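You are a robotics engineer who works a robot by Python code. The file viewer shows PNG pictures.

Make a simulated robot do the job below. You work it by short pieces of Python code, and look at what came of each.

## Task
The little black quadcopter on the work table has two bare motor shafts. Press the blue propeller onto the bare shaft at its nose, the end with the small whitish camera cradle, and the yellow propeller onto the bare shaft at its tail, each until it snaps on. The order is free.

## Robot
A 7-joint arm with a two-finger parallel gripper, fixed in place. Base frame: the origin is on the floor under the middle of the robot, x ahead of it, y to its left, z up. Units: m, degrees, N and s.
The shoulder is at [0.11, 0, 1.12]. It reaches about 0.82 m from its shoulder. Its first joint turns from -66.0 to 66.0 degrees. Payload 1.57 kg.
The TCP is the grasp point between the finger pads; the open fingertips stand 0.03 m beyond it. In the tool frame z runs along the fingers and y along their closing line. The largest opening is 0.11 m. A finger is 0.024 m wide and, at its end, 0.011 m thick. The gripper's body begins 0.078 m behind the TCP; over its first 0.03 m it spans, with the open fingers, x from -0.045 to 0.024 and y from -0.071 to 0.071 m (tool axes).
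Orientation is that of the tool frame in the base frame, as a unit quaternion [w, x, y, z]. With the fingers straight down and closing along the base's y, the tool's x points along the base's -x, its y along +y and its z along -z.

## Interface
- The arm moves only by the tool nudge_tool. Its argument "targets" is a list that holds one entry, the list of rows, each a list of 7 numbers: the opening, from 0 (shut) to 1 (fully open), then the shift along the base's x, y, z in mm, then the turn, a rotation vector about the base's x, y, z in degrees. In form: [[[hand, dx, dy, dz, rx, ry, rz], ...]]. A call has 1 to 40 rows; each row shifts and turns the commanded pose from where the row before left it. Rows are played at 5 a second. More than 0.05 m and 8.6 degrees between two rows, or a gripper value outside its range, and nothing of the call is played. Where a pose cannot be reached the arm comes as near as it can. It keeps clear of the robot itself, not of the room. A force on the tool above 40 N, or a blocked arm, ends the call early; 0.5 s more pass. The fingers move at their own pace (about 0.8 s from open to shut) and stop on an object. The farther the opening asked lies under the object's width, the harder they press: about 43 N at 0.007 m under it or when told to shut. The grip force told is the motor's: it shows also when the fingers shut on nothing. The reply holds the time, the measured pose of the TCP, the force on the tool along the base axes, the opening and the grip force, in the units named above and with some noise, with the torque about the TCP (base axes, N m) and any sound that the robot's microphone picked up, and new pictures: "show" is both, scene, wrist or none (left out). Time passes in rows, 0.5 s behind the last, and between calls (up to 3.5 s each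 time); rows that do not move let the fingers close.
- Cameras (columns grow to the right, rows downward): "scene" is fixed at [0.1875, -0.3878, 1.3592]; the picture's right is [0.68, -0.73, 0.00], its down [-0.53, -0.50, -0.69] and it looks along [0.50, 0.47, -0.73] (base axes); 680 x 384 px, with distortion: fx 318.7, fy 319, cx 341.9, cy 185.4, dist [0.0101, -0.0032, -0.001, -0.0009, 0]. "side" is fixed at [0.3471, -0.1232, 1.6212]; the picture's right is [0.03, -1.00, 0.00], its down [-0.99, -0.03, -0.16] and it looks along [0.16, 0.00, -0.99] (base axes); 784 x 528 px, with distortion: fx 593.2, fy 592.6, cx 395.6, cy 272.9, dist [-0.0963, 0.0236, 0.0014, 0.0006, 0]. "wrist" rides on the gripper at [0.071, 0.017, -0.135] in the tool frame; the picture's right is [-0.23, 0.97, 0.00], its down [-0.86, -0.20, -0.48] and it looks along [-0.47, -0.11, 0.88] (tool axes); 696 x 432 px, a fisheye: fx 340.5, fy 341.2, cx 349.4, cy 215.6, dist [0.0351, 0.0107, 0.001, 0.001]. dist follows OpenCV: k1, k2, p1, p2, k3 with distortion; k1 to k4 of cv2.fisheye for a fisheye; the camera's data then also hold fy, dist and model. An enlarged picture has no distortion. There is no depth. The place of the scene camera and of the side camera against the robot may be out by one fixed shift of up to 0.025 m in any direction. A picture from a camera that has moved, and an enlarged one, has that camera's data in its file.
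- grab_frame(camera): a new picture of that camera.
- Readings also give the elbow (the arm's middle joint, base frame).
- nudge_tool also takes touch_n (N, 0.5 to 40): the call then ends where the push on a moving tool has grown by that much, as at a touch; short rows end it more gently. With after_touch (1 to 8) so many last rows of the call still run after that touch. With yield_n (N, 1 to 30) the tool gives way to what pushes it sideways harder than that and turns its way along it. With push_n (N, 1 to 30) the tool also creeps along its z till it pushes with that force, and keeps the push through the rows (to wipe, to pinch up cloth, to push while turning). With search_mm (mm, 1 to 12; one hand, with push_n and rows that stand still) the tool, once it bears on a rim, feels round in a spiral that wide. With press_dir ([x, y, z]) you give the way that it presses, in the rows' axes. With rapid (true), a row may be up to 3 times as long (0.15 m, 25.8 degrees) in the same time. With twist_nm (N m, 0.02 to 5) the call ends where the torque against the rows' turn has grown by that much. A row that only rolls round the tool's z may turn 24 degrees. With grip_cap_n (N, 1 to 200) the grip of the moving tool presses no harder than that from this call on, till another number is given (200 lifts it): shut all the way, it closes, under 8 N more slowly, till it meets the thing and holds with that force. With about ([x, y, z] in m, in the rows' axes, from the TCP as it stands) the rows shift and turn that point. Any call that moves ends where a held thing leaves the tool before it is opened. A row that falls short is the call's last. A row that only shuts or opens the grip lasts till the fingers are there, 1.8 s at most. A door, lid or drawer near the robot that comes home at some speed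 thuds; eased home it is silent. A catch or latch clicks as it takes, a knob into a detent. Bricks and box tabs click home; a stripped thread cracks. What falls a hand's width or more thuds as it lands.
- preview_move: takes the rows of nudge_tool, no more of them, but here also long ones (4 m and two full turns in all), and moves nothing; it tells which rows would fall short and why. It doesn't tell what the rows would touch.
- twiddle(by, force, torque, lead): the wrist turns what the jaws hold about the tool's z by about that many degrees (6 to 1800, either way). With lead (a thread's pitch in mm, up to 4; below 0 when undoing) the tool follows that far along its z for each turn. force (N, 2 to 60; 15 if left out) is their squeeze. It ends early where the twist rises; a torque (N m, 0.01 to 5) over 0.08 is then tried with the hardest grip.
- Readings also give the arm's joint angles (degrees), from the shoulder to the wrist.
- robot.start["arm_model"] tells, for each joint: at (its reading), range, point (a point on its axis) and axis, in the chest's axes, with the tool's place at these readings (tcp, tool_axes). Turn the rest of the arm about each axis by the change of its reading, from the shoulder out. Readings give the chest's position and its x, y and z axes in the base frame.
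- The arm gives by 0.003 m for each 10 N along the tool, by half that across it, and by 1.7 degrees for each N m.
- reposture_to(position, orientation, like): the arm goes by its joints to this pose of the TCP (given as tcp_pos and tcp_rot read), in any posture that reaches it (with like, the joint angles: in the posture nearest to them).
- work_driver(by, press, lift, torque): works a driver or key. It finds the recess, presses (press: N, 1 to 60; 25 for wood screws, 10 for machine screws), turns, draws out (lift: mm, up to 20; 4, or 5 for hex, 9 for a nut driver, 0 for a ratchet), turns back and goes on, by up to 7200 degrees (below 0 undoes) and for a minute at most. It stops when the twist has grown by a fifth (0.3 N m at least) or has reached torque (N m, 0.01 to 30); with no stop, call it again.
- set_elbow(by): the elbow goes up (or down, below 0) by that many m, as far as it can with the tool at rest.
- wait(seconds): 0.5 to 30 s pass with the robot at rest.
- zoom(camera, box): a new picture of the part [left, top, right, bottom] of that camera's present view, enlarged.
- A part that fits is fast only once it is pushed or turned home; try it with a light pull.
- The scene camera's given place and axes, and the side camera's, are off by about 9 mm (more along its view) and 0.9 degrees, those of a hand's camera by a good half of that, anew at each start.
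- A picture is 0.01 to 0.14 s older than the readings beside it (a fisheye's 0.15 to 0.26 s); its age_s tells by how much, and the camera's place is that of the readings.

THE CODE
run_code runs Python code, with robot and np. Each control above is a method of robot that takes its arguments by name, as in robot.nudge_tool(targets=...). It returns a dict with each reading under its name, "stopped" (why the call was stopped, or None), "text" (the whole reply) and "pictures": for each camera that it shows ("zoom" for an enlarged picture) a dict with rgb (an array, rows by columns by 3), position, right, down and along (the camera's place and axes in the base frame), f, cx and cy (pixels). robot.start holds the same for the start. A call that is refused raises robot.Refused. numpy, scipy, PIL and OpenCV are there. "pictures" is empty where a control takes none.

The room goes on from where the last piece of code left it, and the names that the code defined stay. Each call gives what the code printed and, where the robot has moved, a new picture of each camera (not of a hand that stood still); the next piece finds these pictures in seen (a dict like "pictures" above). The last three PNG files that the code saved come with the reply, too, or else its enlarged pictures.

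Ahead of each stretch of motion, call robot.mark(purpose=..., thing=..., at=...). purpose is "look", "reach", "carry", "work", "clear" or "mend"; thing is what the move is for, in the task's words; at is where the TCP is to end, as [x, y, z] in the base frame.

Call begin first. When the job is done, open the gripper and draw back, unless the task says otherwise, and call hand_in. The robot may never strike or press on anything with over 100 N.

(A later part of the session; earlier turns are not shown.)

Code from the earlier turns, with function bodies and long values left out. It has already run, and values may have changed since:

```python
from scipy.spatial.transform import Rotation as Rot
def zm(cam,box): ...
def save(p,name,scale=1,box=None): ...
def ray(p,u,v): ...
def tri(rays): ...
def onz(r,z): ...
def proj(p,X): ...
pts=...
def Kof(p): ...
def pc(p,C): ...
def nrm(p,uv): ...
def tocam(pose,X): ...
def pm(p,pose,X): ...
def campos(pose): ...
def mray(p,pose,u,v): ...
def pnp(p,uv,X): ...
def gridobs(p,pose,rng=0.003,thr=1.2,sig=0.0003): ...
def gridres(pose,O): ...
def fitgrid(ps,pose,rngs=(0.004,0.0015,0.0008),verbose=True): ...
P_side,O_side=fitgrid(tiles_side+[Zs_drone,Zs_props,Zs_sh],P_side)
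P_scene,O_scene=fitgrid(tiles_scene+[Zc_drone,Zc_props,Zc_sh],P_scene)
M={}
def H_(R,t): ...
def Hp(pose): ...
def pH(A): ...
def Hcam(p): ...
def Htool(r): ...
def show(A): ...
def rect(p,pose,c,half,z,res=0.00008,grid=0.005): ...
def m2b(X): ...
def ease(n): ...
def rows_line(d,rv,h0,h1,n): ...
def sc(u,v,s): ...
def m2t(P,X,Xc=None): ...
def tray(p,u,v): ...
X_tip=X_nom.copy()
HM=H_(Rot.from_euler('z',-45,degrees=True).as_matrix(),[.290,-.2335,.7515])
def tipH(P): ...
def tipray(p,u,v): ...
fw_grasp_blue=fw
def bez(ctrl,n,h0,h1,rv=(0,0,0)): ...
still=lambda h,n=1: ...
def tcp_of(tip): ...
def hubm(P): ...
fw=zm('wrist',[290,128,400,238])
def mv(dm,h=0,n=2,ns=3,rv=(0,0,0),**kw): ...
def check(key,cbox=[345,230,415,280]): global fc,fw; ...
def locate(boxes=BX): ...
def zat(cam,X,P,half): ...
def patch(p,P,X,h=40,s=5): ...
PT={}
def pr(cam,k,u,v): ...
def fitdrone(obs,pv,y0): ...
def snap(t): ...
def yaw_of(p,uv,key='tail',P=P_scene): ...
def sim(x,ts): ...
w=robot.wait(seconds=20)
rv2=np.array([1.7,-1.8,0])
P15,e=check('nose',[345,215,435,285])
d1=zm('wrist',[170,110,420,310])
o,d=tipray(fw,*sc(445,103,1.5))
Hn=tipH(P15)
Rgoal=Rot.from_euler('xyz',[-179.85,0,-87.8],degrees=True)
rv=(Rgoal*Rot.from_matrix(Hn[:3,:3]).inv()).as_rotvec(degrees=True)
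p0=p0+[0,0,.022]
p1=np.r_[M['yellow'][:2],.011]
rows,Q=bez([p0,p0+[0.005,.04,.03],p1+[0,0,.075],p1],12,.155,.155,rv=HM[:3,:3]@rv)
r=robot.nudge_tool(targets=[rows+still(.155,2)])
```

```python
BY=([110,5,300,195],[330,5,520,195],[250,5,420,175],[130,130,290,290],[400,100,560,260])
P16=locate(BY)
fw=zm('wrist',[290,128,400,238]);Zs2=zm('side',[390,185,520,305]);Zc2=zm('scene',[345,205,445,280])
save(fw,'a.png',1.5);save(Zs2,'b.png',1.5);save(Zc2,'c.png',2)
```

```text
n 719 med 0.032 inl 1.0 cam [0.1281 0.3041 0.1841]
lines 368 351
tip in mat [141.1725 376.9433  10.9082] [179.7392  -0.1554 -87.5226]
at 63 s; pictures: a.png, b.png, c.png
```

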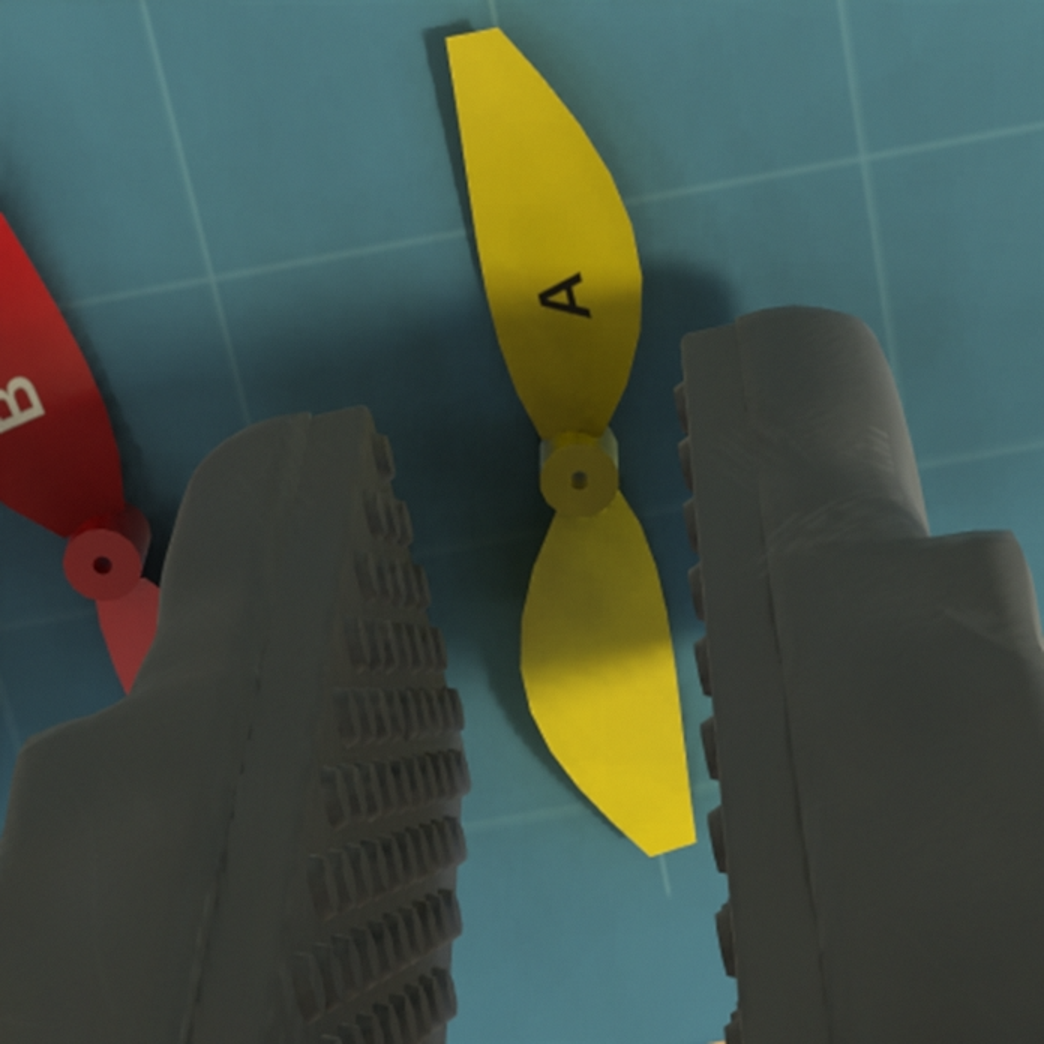

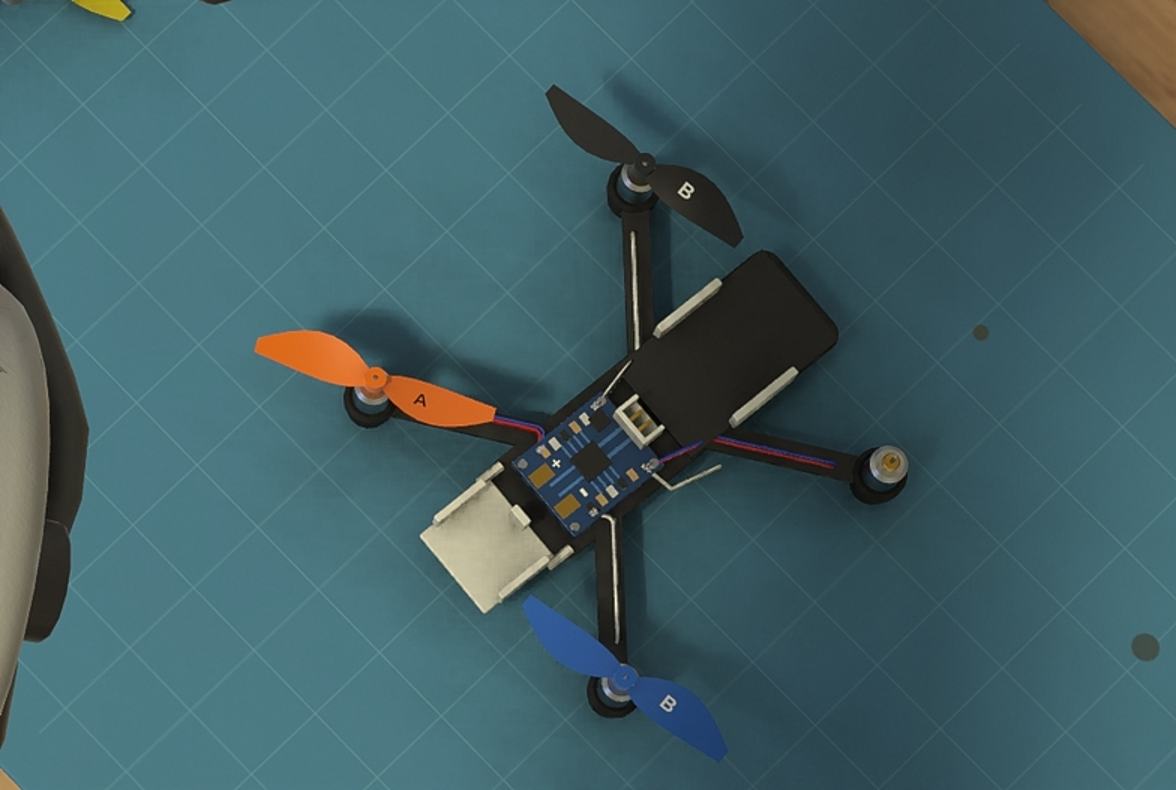

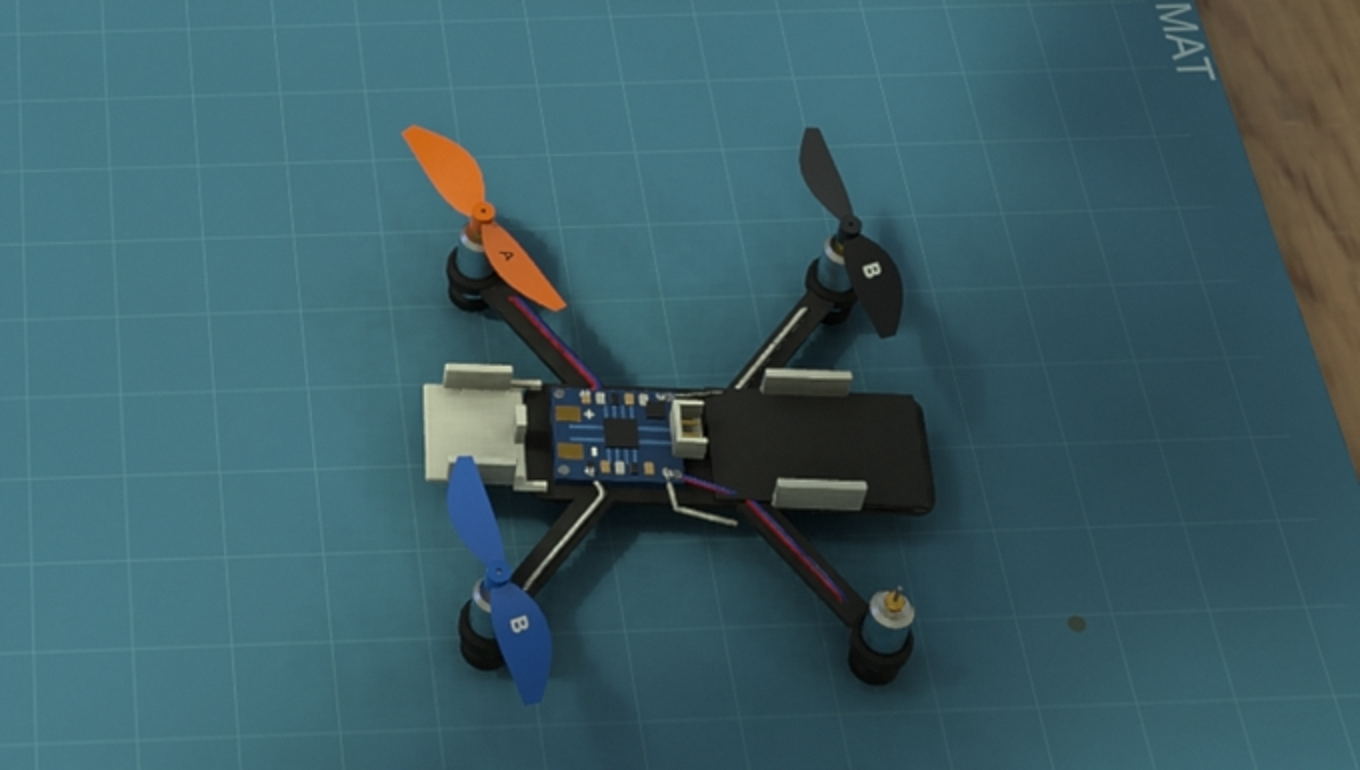

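```python
dm=(np.r_[M['yellow'][0]-.0003,M['yellow'][1],.0015]-tipH(P16)[:3,3])
rows,Q=bez([[0,0,0],[dm[0],dm[1],-.003],dm],3,.155,.155)
r=robot.nudge_tool(targets=[rows+[[.155,0,0,-0.7,0,0,0]]*4],touch_n=2.0);print(r['text'])
P17=locate(BY)
fw=zm('wrist',[290,128,400,238]);fc=zm('scene',[348,165,408,205])
save(fw,'a.png',1.5);save(fc,'b.png',2)
```

```text
time: 64.8
tcp_pos: [0.6545, -0.0661, 0.7826]
tcp_rot: [-0.002, -0.402, 0.915, 0.002]
contact_force: [-0.2, 0.4, 1.1]
ft_torque: [-0.02, 0.0, 0.0]
width: 0.0173
gripper_force: 0.0
joint angles: [9.6, 80.2, 19.7, 51.7, -24.9, 51.9, -37.3]
elbow: [0.4425, -0.0464, 1.1491]
joints allow a turn about the tool's z of: [230.0, -150.0]
chest position: [0.1095, 0.0002, 1.1206]
chest axes: [[1.0, 0.0, 0.0], [0.0, 1.0, 0.0], [0.0, 0.0, 1.0]]
stopped in row 7: the force on the tool changed by as much as was asked; the commanded pose now lies on the row's line, as far along as the tool got
n 679 med 0.034 inl 1.0 cam [0.1266 0.3018 0.1737]
lines 342 337
tip in mat [139.7927 374.8495   0.6026] [179.8028  -0.0874 -87.507 ]
at 65 s; pictures: scene, wrist, side, a.png, b.png
```

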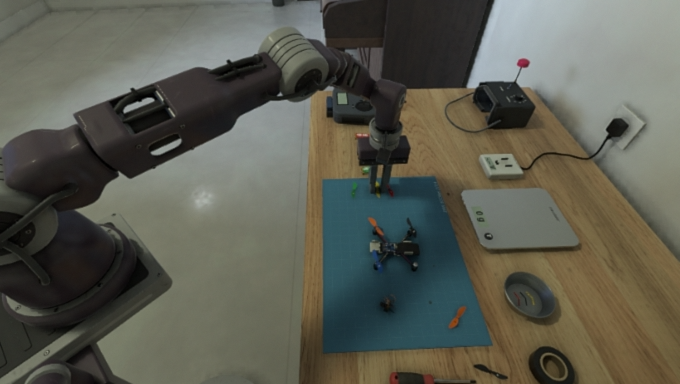

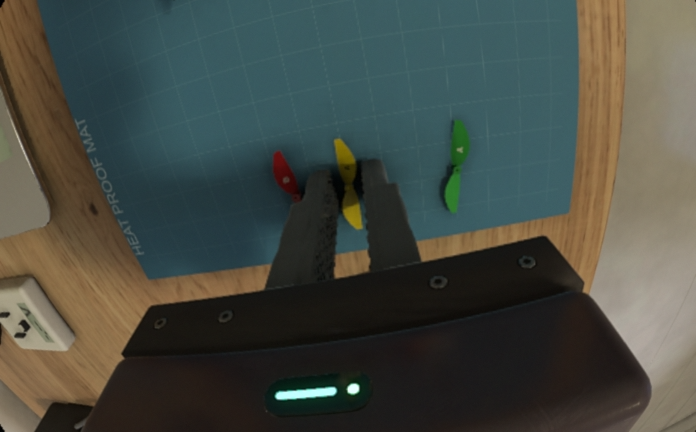

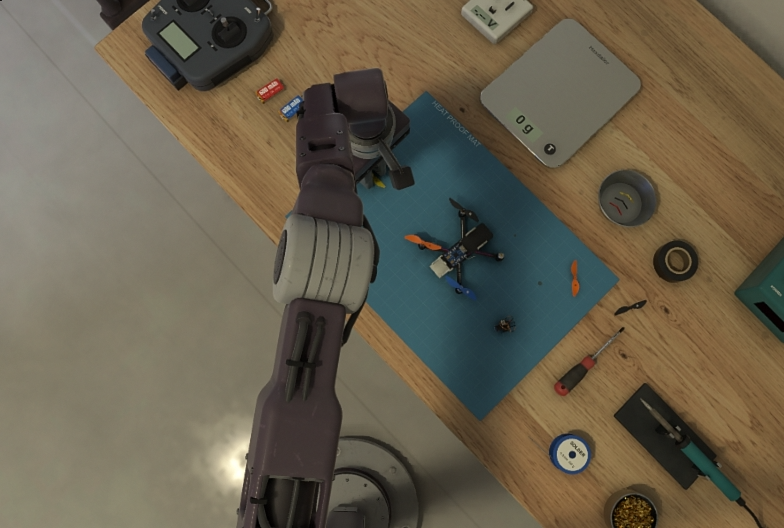

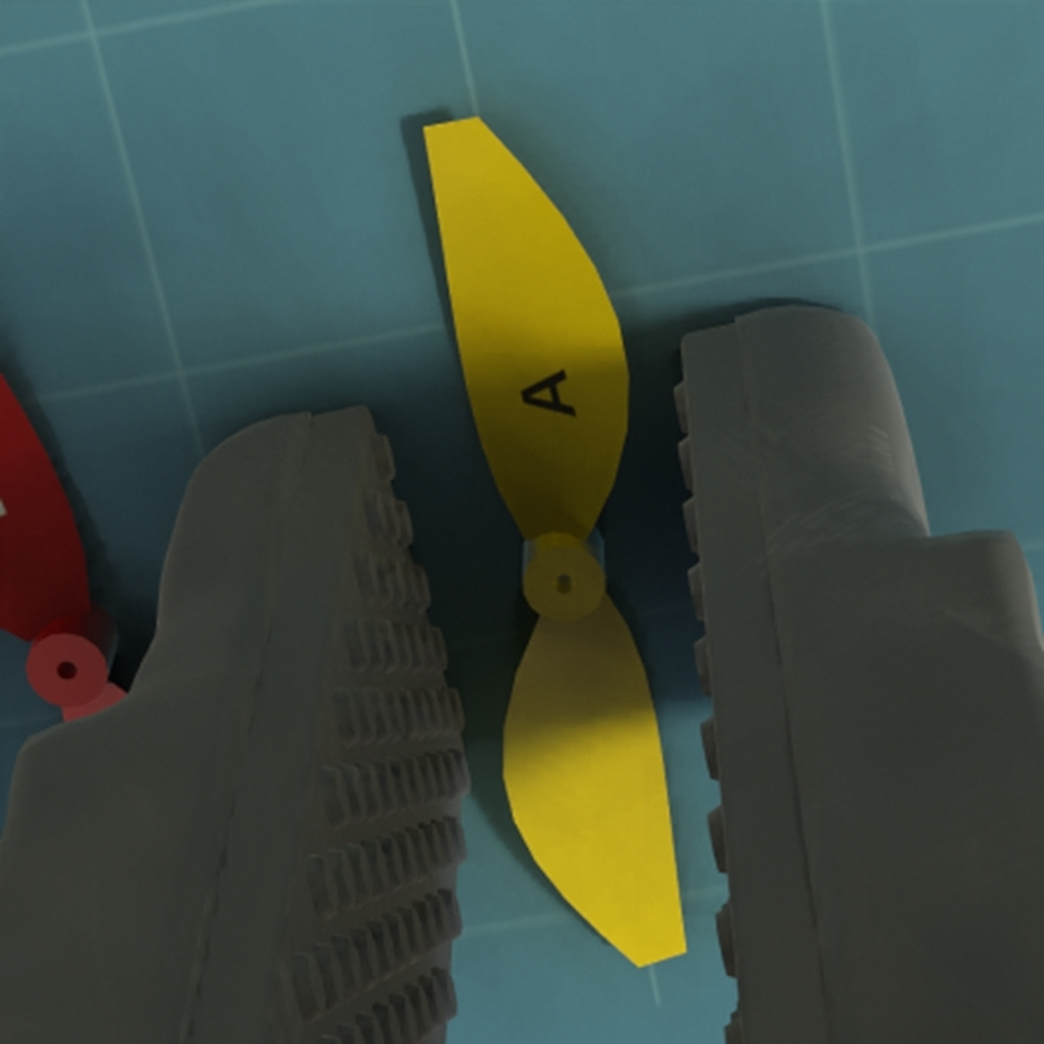

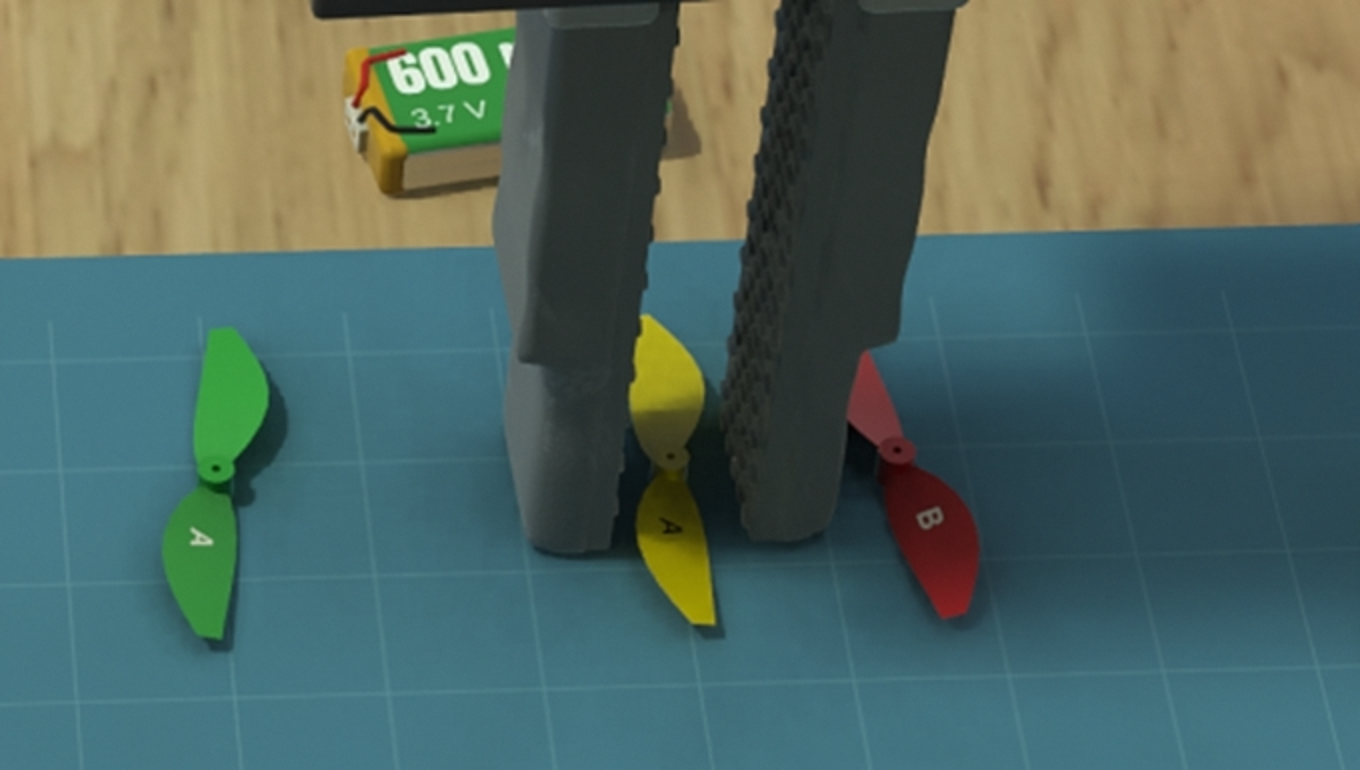

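```python
fw_open,fc_open=fw,fc
fs_open=zm('side',[345,160,405,205])
r=robot.nudge_tool(targets=[[[0,0,0,0,0,0,0]]],grip_cap_n=20);print(r['text'])
P18=locate(BY)
fw=zm('wrist',[290,128,400,238]);fc=zm('scene',[348,165,408,205]);fs=zm('side',[345,160,405,205])
save(fw,'a.png',1.5)
save(np.hstack([fc_open['rgb'][190:340,290:400],fc['rgb'][190:340,290:400],fs_open['rgb'][190:340,370:480],fs['rgb'][190:340,370:480]]),'b.png',4)
tl,_=tri([mray(Zs2,P_side,*sc(894,459,1.5)),mray(Zc2,P_scene,*sc(899,588,2))]);print(tl*1000,_)
bl,_=tri([mray(Zs2,P_side,*sc(624,677,1.5)),mray(Zc2,P_scene,*sc(499,571,2))]);print(bl*1000,_)
ims=[]
for k,X in (('tail',tl),('bluehub',bl)):
    for cam,P,half in (('scene',P_scene,20),('side',P_side,35)):
        p=zat(cam,X,P,half);im,info=patch(p,P,X);PT[cam,k]=(p,P,info);ims.append(im)
save(np.hstack(ims),'c.png')
```

```text
time: 65.8
tcp_pos: [0.6545, -0.066, 0.7827]
tcp_rot: [-0.002, -0.4, 0.916, 0.001]
contact_force: [0.1, 0.7, 0.6]
mean force: [0.37, 0.15, 0.22]
ft_torque: [0.01, 0.01, 0.01]
width: 0.0073
gripper_force: 29.7
joint angles: [9.6, 80.2, 19.7, 51.6, -24.8, 51.9, -37.1]
elbow: [0.4425, -0.0464, 1.1491]
joints allow a turn about the tool's z of: [230.0, -150.0]
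chest position: [0.1095, 0.0002, 1.1206]
chest axes: [[1.0, 0.0, 0.0], [0.0, 1.0, 0.0], [0.0, 0.0, 1.0]]
n 686 med 0.034 inl 1.0 cam [0.1262 0.3019 0.1737]
lines 345 341
tip in mat [139.75   374.9201   0.7001] [179.7876  -0.0687 -87.798 ]
[188.5306 150.424   30.5063] [0.1812284723936354, 0.18122847239366935]
[111.0825 157.0543  30.7404] [0.14366398201724037, 0.14366398201723238]
at 66 s; pictures: scene, wrist, side, a.png, b.png, c.png
```

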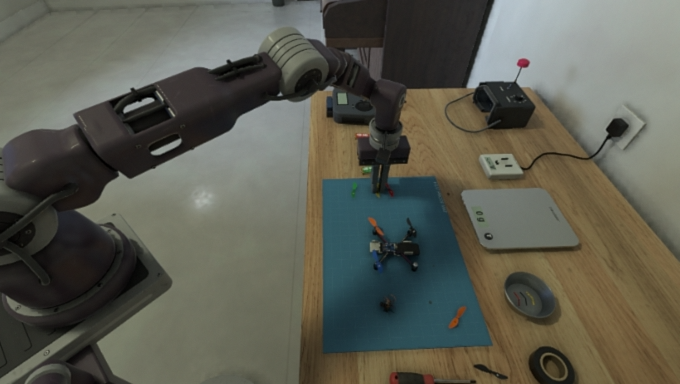

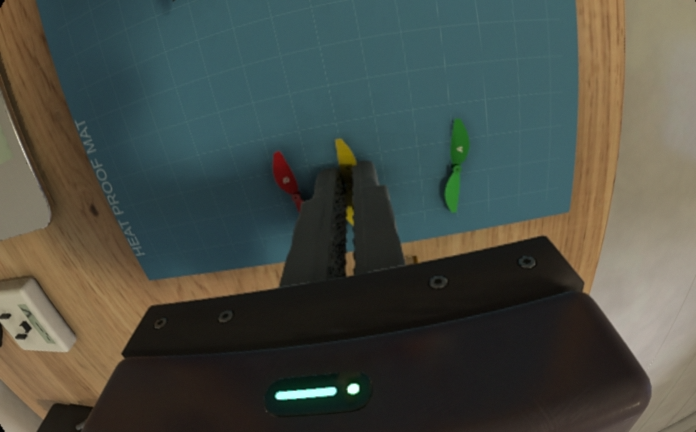

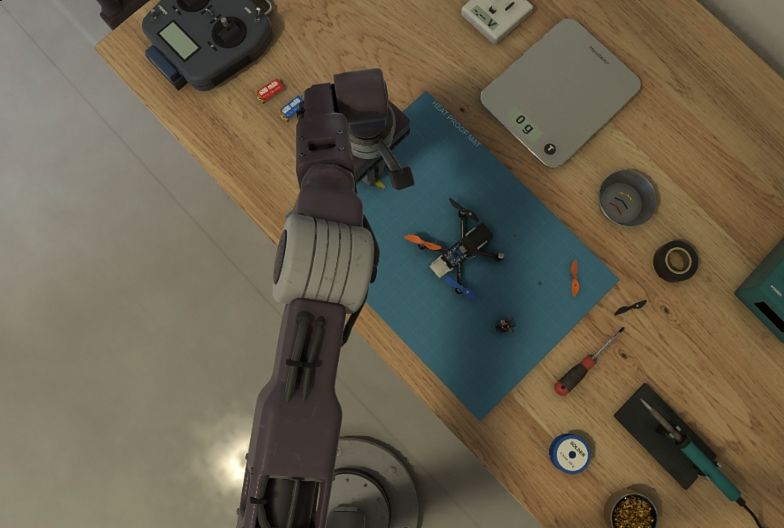

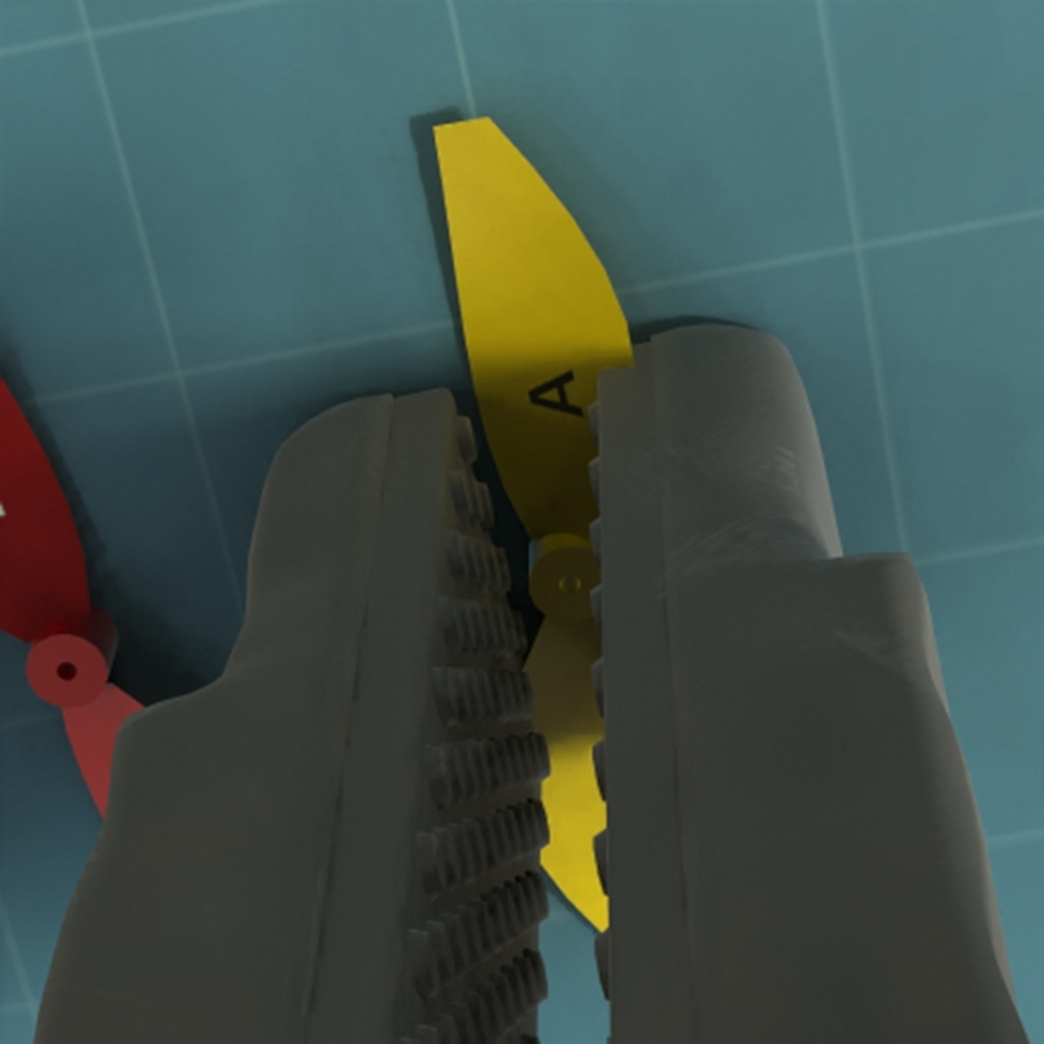

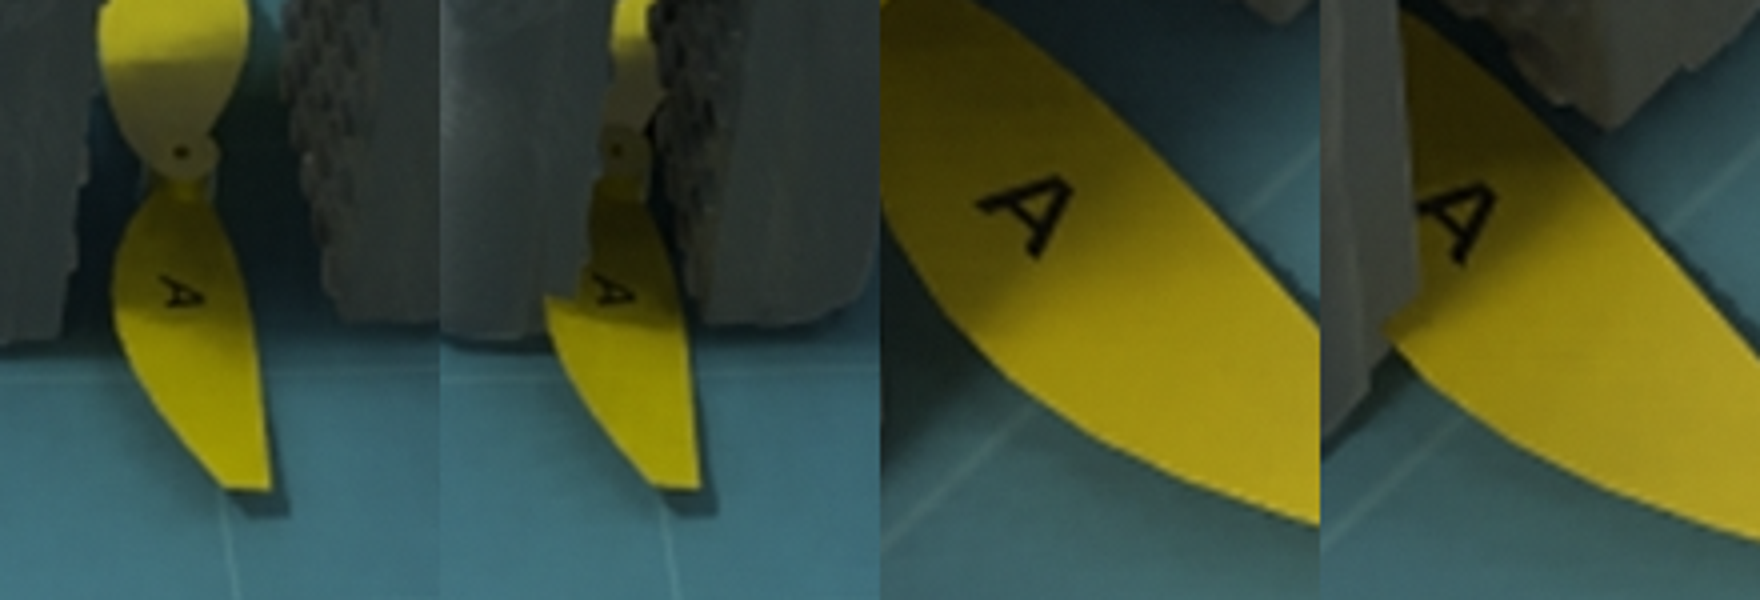

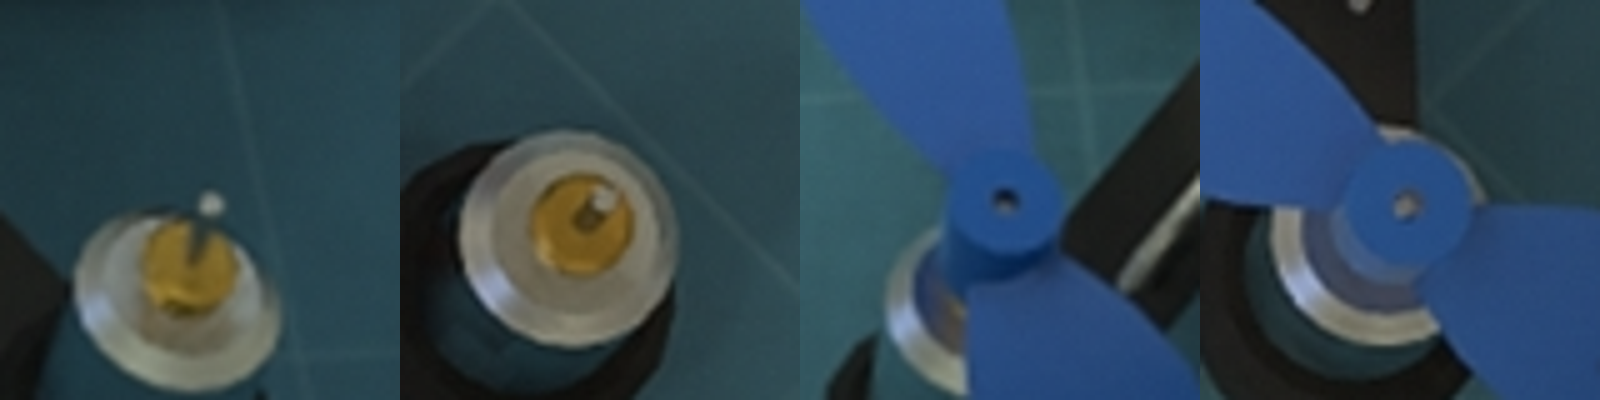

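```python
M0={k:v.copy() for k,v in M.items()}
M['tail'],e_=tri([pr('scene','tail',210,204),pr('side','tail',604,198)]);print(M['tail']*1000,e_, onz(pr('scene','tail',210,204),.0303)*1000,onz(pr('side','tail',604,198),.0303)*1000)
print('blue hub top',tri([pr('scene','bluehub',1006,201),pr('side','bluehub',1409,202)]))
hub_m=onz(mray(fw,P18,*sc(569.5,584.5,1.5)),.0047);hub_t=m2t(P18,hub_m,X_tip);hb_t=hub_t+[0,0,.0047];print(hub_m*1000,hub_t*1000)
for uvw,k in (((451.5,122),'yel_t2'),((663,959.5),'yel_t1'),((564,583),'yellow')):
    a,b=pts[k];print(k,tri([mray(fw_open,P17,*sc(*uvw,1.5)),mray(a[0],P_side,*a[1:]),mray(b[0],P_scene,*b[1:])]))
print('yellow near tip',tri([mray(fw,P18,*sc(461,122,1.5)),mray(fc,P_scene,290+(676-440)/4-.4,190+488/4-.4)]))
for nm,p,t,h in (('blue',fw_grasp_blue,(442.5,104.5),(564,568.5)),('yellow',fw,(461,122),(569.5,584.5)),('yellow open',fw_open,(451.5,122),(564,583))):
    o,d=tipray(p,*sc(*t,1.5));A=o+d*(-.0018-o[2])/d[2];o,d=tipray(p,*sc(*h,1.5));B=o+d*(-.0040-o[2])/d[2];print(nm,(A-B)*1000)
```

```text
[188.8342 150.549   30.2519] [0.00784838468301074, 0.007848384683001497] [188.8282 150.5231  30.3   ] [188.8129 150.5485  30.3   ]
blue hub top (array([0.1111, 0.1568, 0.0313]), [0.01248665644344307, 0.01248665644343359])
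[139.7329 375.5789   4.7   ] [-0.6542  0.0066 -4.0007]
yel_t2 (array([0.1413, 0.3478, 0.0025]), [0.13853930298608008, 0.2387667557192915, 0.13679820196498488])
yel_t1 (array([0.1391, 0.4026, 0.0028]), [0.26519259050758975, 0.1725021349464298, 0.15597063761486424])
yellow (array([0.1401, 0.3752, 0.0046]), [0.1710294227487672, 0.10082021671372789, 0.07588780271698994])
yellow near tip (array([0.1406, 0.348 , 0.0026]), [0.09774011648637894, 0.09774011648632008])
blue [27.6621 -0.3944  2.2   ]
yellow [27.5513  0.2786  2.2   ]
yellow open [27.5037  0.0603  2.2   ]
at 66 s; pictures: none, as the robot has not moved
```

```python
p0=hubm(P18);p1=M['tail']+[0,0.0005,.0045]
rows,Q=bez([p0,p0+[0,0,.08],p1+[0,0.005,.05],p1],13,0,0);print(Q*1000)
robot.mark(purpose='carry',thing='yellow propeller',at=tcp_of(M['tail']+[0,0,.002]))
r=robot.nudge_tool(targets=[rows+still(0,3)]);print(r['text'])
CB=[375,225,455,285]
P19,e=check('tail',CB)
```

```text
[[139.7157 375.5726   0.    ]
 [139.7562 375.3917   3.9264]
 [140.3524 372.7256  15.1255]
 [142.5825 362.7442  30.4407]
 [146.8459 343.6367  44.8815]
 [152.6355 317.6406  55.9467]
 [159.3159 287.5704  63.2185]
 [166.3217 255.9282  66.7992]
 [173.1339 225.0107  66.863 ]
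 [179.2603 196.9939  63.5812]
 [184.2189 174.012   57.1237]
 [187.4956 158.3694  47.9251]
 [188.7337 151.8822  38.5843]
 [188.8342 151.049   34.7519]]
time: 69.0
tcp_pos: [0.5304, -0.2597, 0.8188]
tcp_rot: [-0.002, -0.4, 0.916, 0.001]
contact_force: [0.1, 0.0, 0.5]
mean force: [-0.03, -0.15, -0.15]
ft_torque: [0.02, -0.01, 0.03]
width: 0.0073
gripper_force: 28.7
joint angles: [35.2, 66.0, 16.0, 79.7, -24.3, 38.0, -56.1]
elbow: [0.373, -0.1762, 1.2357]
joints allow a turn about the tool's z of: [280.0, -140.0]
chest position: [0.1095, 0.0002, 1.1206]
chest axes: [[1.0, 0.0, 0.0], [0.0, 1.0, 0.0], [0.0, 0.0, 1.0]]
n 608 med 0.025 inl 1.0 cam [0.1748 0.0777 0.2091]
lines 303 305
tip in mat [188.1786 150.8612  36.0504] [179.7675  -0.0479 -87.7642]
hub bottom - shaft tip [-0.6905  0.965   5.0987]
at 69 s; pictures: scene, wrist, side, a.png, b.png
```

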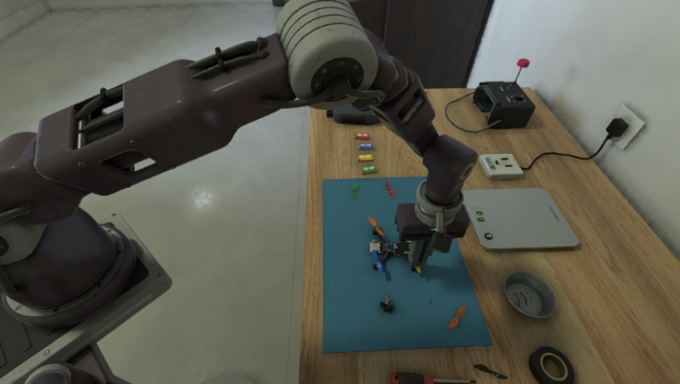

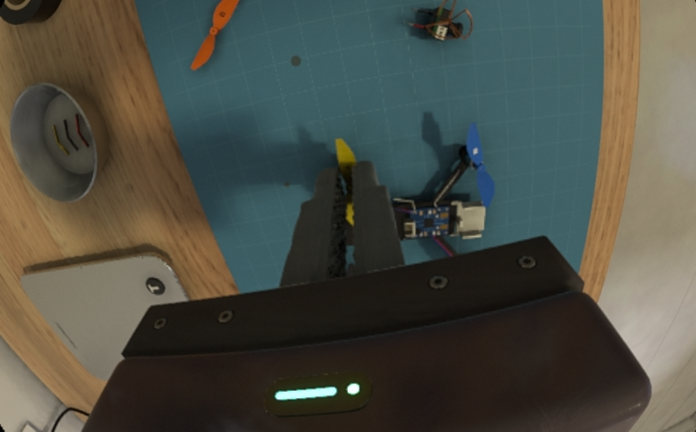

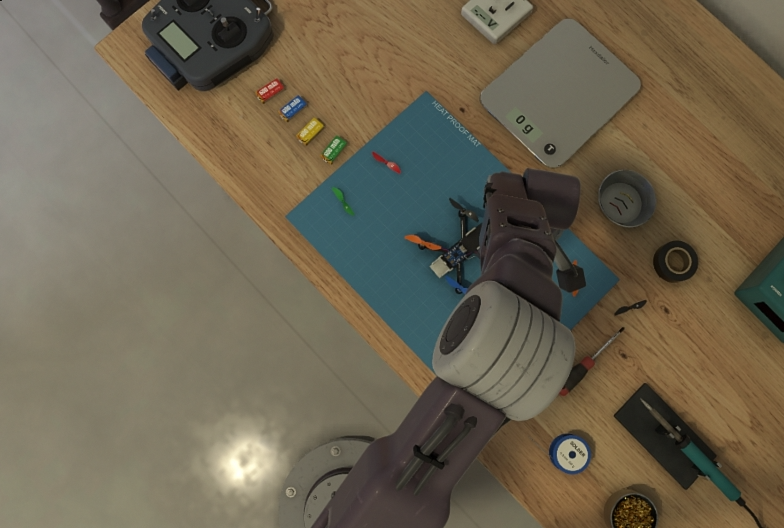

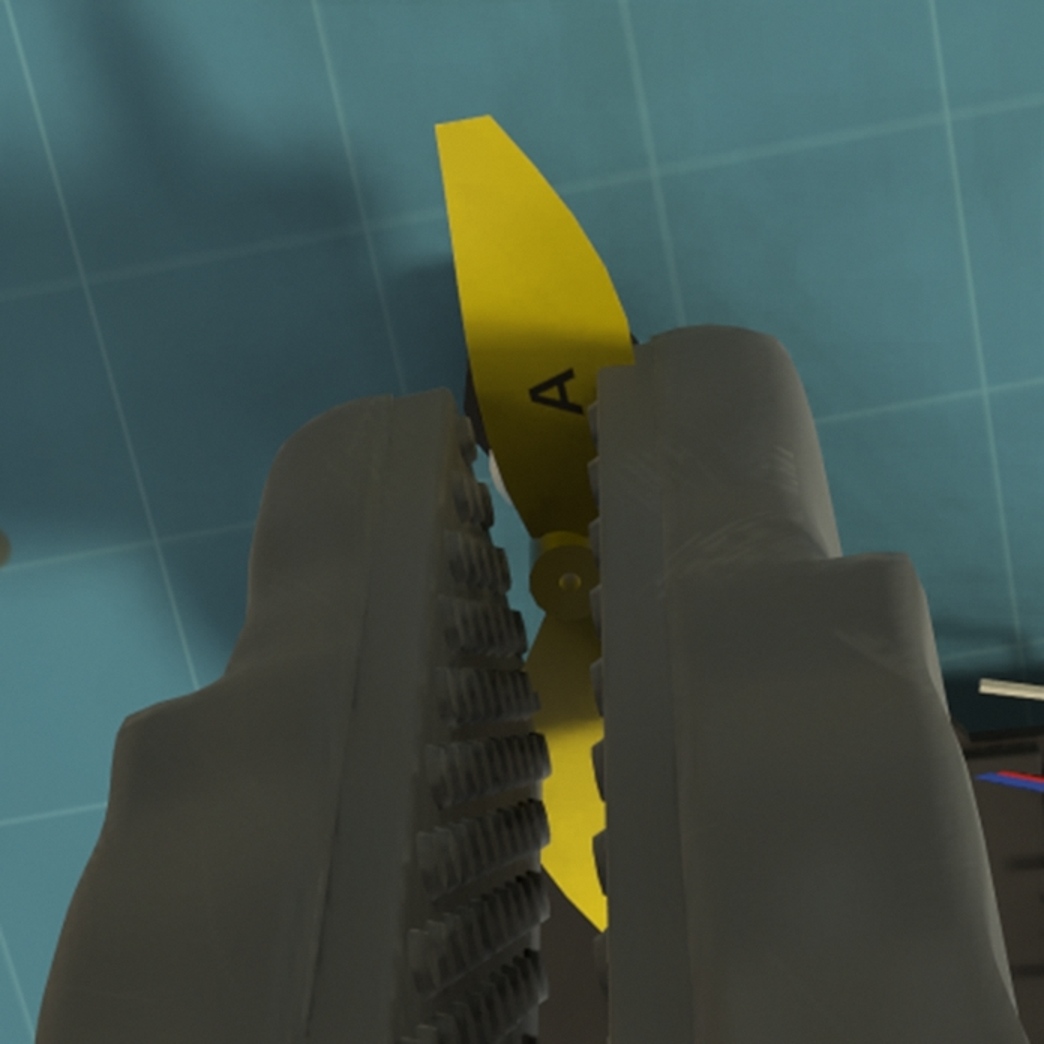

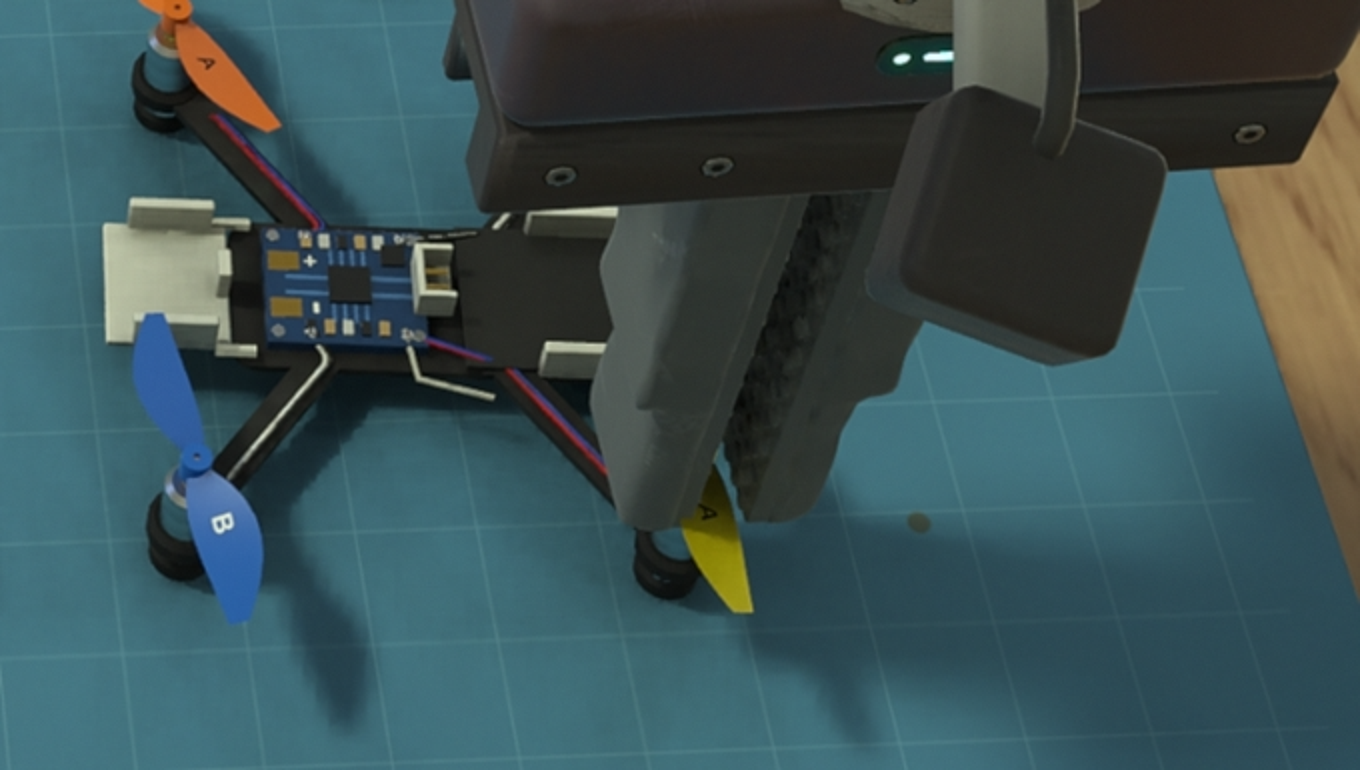

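```python
o,d=tipray(fw,*sc(570,582,1.5));hub_t=o+d*(hub_t[2]+.00015-o[2])/d[2];hb_t=hub_t+[0,0,.0047]
e=(hubm(P19)-M['tail'])*1000;print(e)
r=mv([-e[0],-e[1],1.3-e[2]],n=2,ns=2);print(r['text'])
P20,e=check('tail',CB)
```

```text
[-0.7377  0.8788  4.949 ]
time: 69.9
tcp_pos: [0.5296, -0.261, 0.8146]
tcp_rot: [-0.002, -0.4, 0.916, 0.001]
contact_force: [-0.3, 0.4, 0.9]
mean force: [-0.36, -0.08, -0.19]
ft_torque: [-0.01, 0.0, 0.01]
width: 0.0073
gripper_force: 28.8
joint angles: [35.3, 66.6, 16.0, 79.3, -24.4, 37.9, -56.2]
elbow: [0.3761, -0.1761, 1.2329]
joints allow a turn about the tool's z of: [280.0, -140.0]
chest position: [0.1095, 0.0002, 1.1206]
chest axes: [[1.0, 0.0, 0.0], [0.0, 1.0, 0.0], [0.0, 0.0, 1.0]]
n 594 med 0.026 inl 1.0 cam [0.1757 0.0768 0.2052]
lines 295 299
tip in mat [188.9745 149.9119  32.1039] [179.7332  -0.0648 -87.7642]
hub bottom - shaft tip [ 0.0577 -0.0708  1.0024]
at 70 s; pictures: scene, wrist, side, a.png, b.png
```

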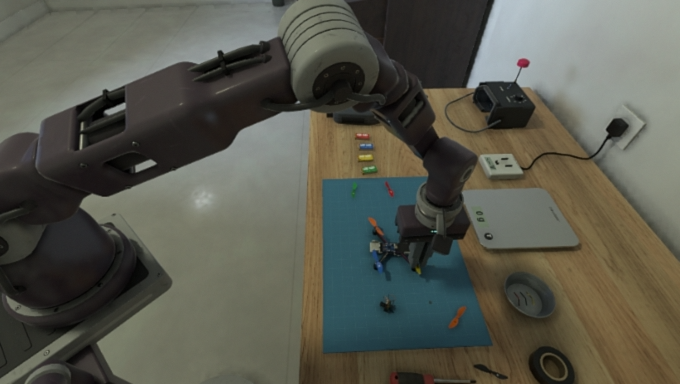

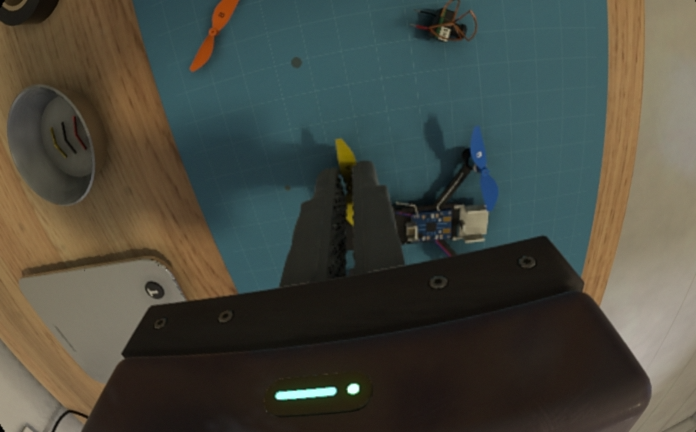

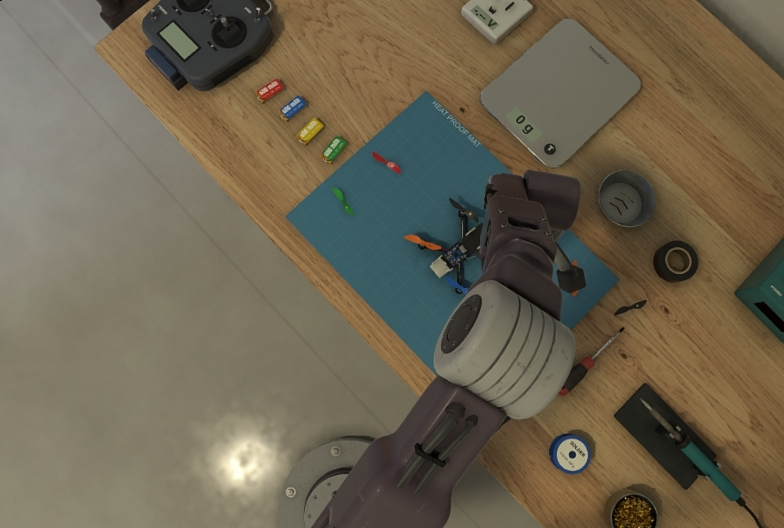

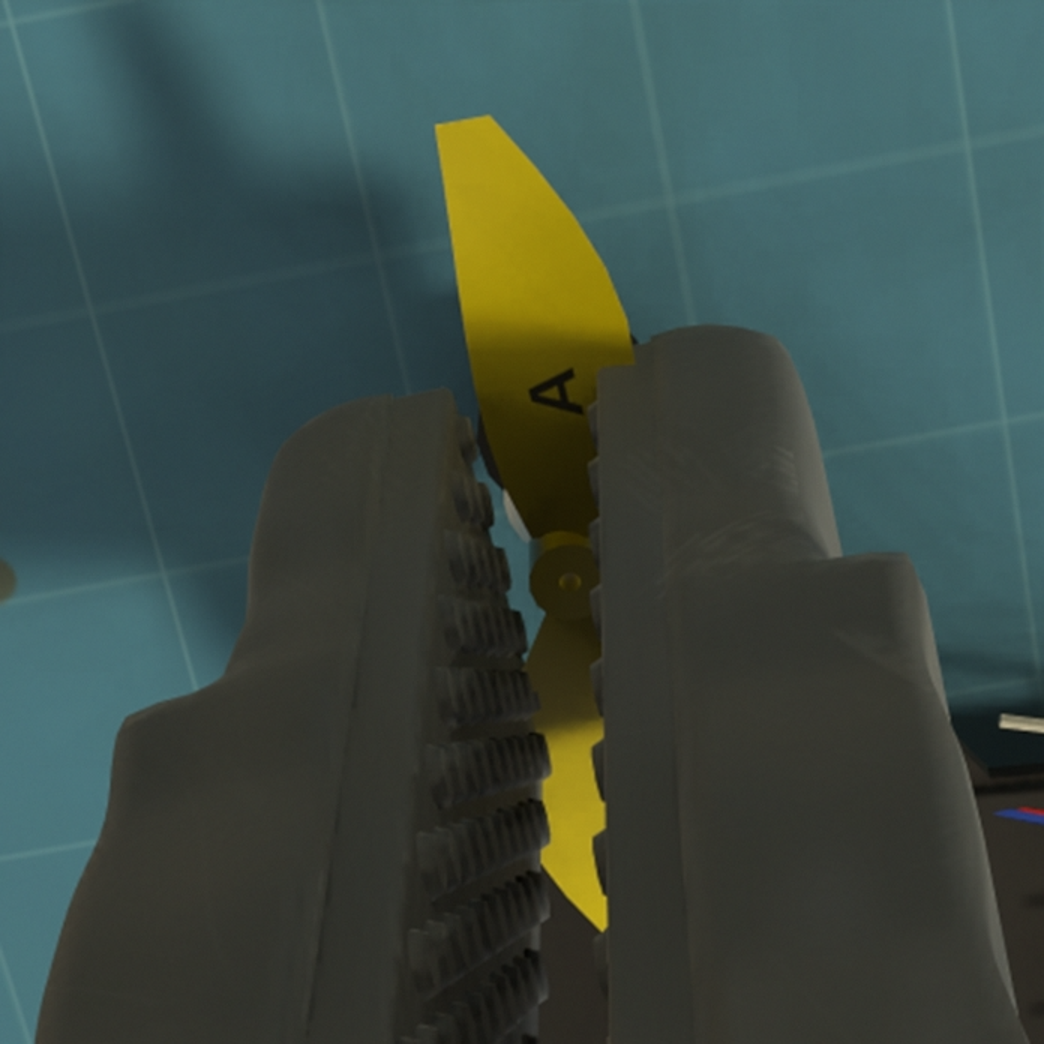

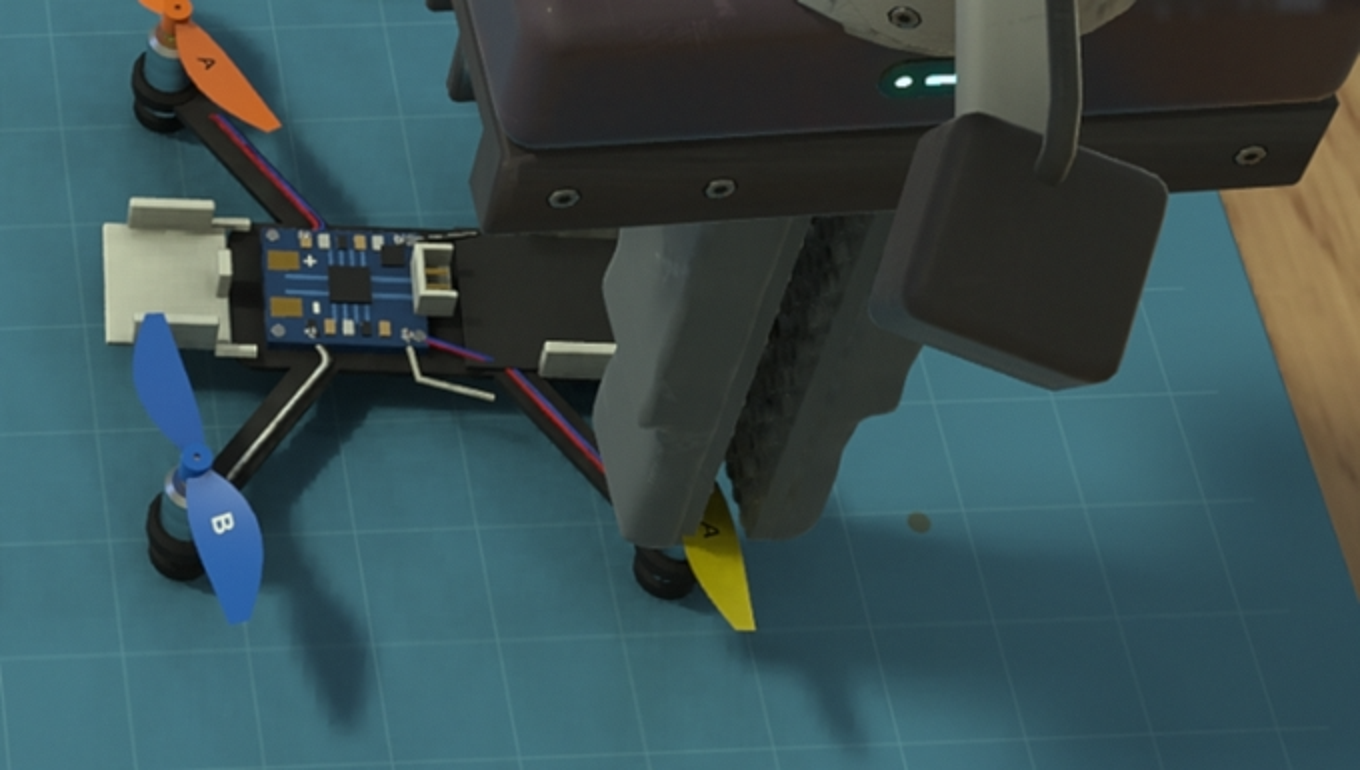

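```python
fc_before=fc;Zs_before=zm('side',[390,185,520,305])
robot.mark(purpose='work',thing='yellow propeller',at=tcp_of(M['tail']+[0,0,-.0035]))
r=robot.nudge_tool(targets=[[[0,0,0,-0.8,0,0,0]]*9],touch_n=4);print(r['text'])
P21,e=check('tail',CB)
Zs_after=zm('side',[390,185,520,305]);save(np.hstack([Zs_before['rgb'][:,100:550],Zs_after['rgb'][:,100:550]]),'c.png',1.8)
```

```text
time: 72.3
tcp_pos: [0.5308, -0.2624, 0.8096]
tcp_rot: [-0.003, -0.4, 0.916, 0.003]
contact_force: [-0.3, 0.2, 0.6]
ft_torque: [-0.01, 0.01, -0.02]
width: 0.0073
gripper_force: 28.8
joint angles: [35.4, 67.4, 16.0, 78.6, -24.6, 37.8, -56.2]
elbow: [0.3758, -0.1801, 1.2238]
joints allow a turn about the tool's z of: [280.0, -140.0]
chest position: [0.1095, 0.0002, 1.1206]
chest axes: [[1.0, 0.0, 0.0], [0.0, 1.0, 0.0], [0.0, 0.0, 1.0]]
heard: snap
stopped in row 9: the force on the tool changed by as much as was asked; the commanded pose now lies on the row's line, as far along as the tool got
n 564 med 0.028 inl 1.0 cam [0.177  0.0764 0.2003]
lines 280 284
tip in mat [190.2562 149.5066  27.2538] [179.7144  -0.0556 -87.764 ]
hub bottom - shaft tip [ 1.3391 -0.476  -3.8477]
at 72 s; pictures: scene, wrist, side, a.png, b.png, c.png
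```

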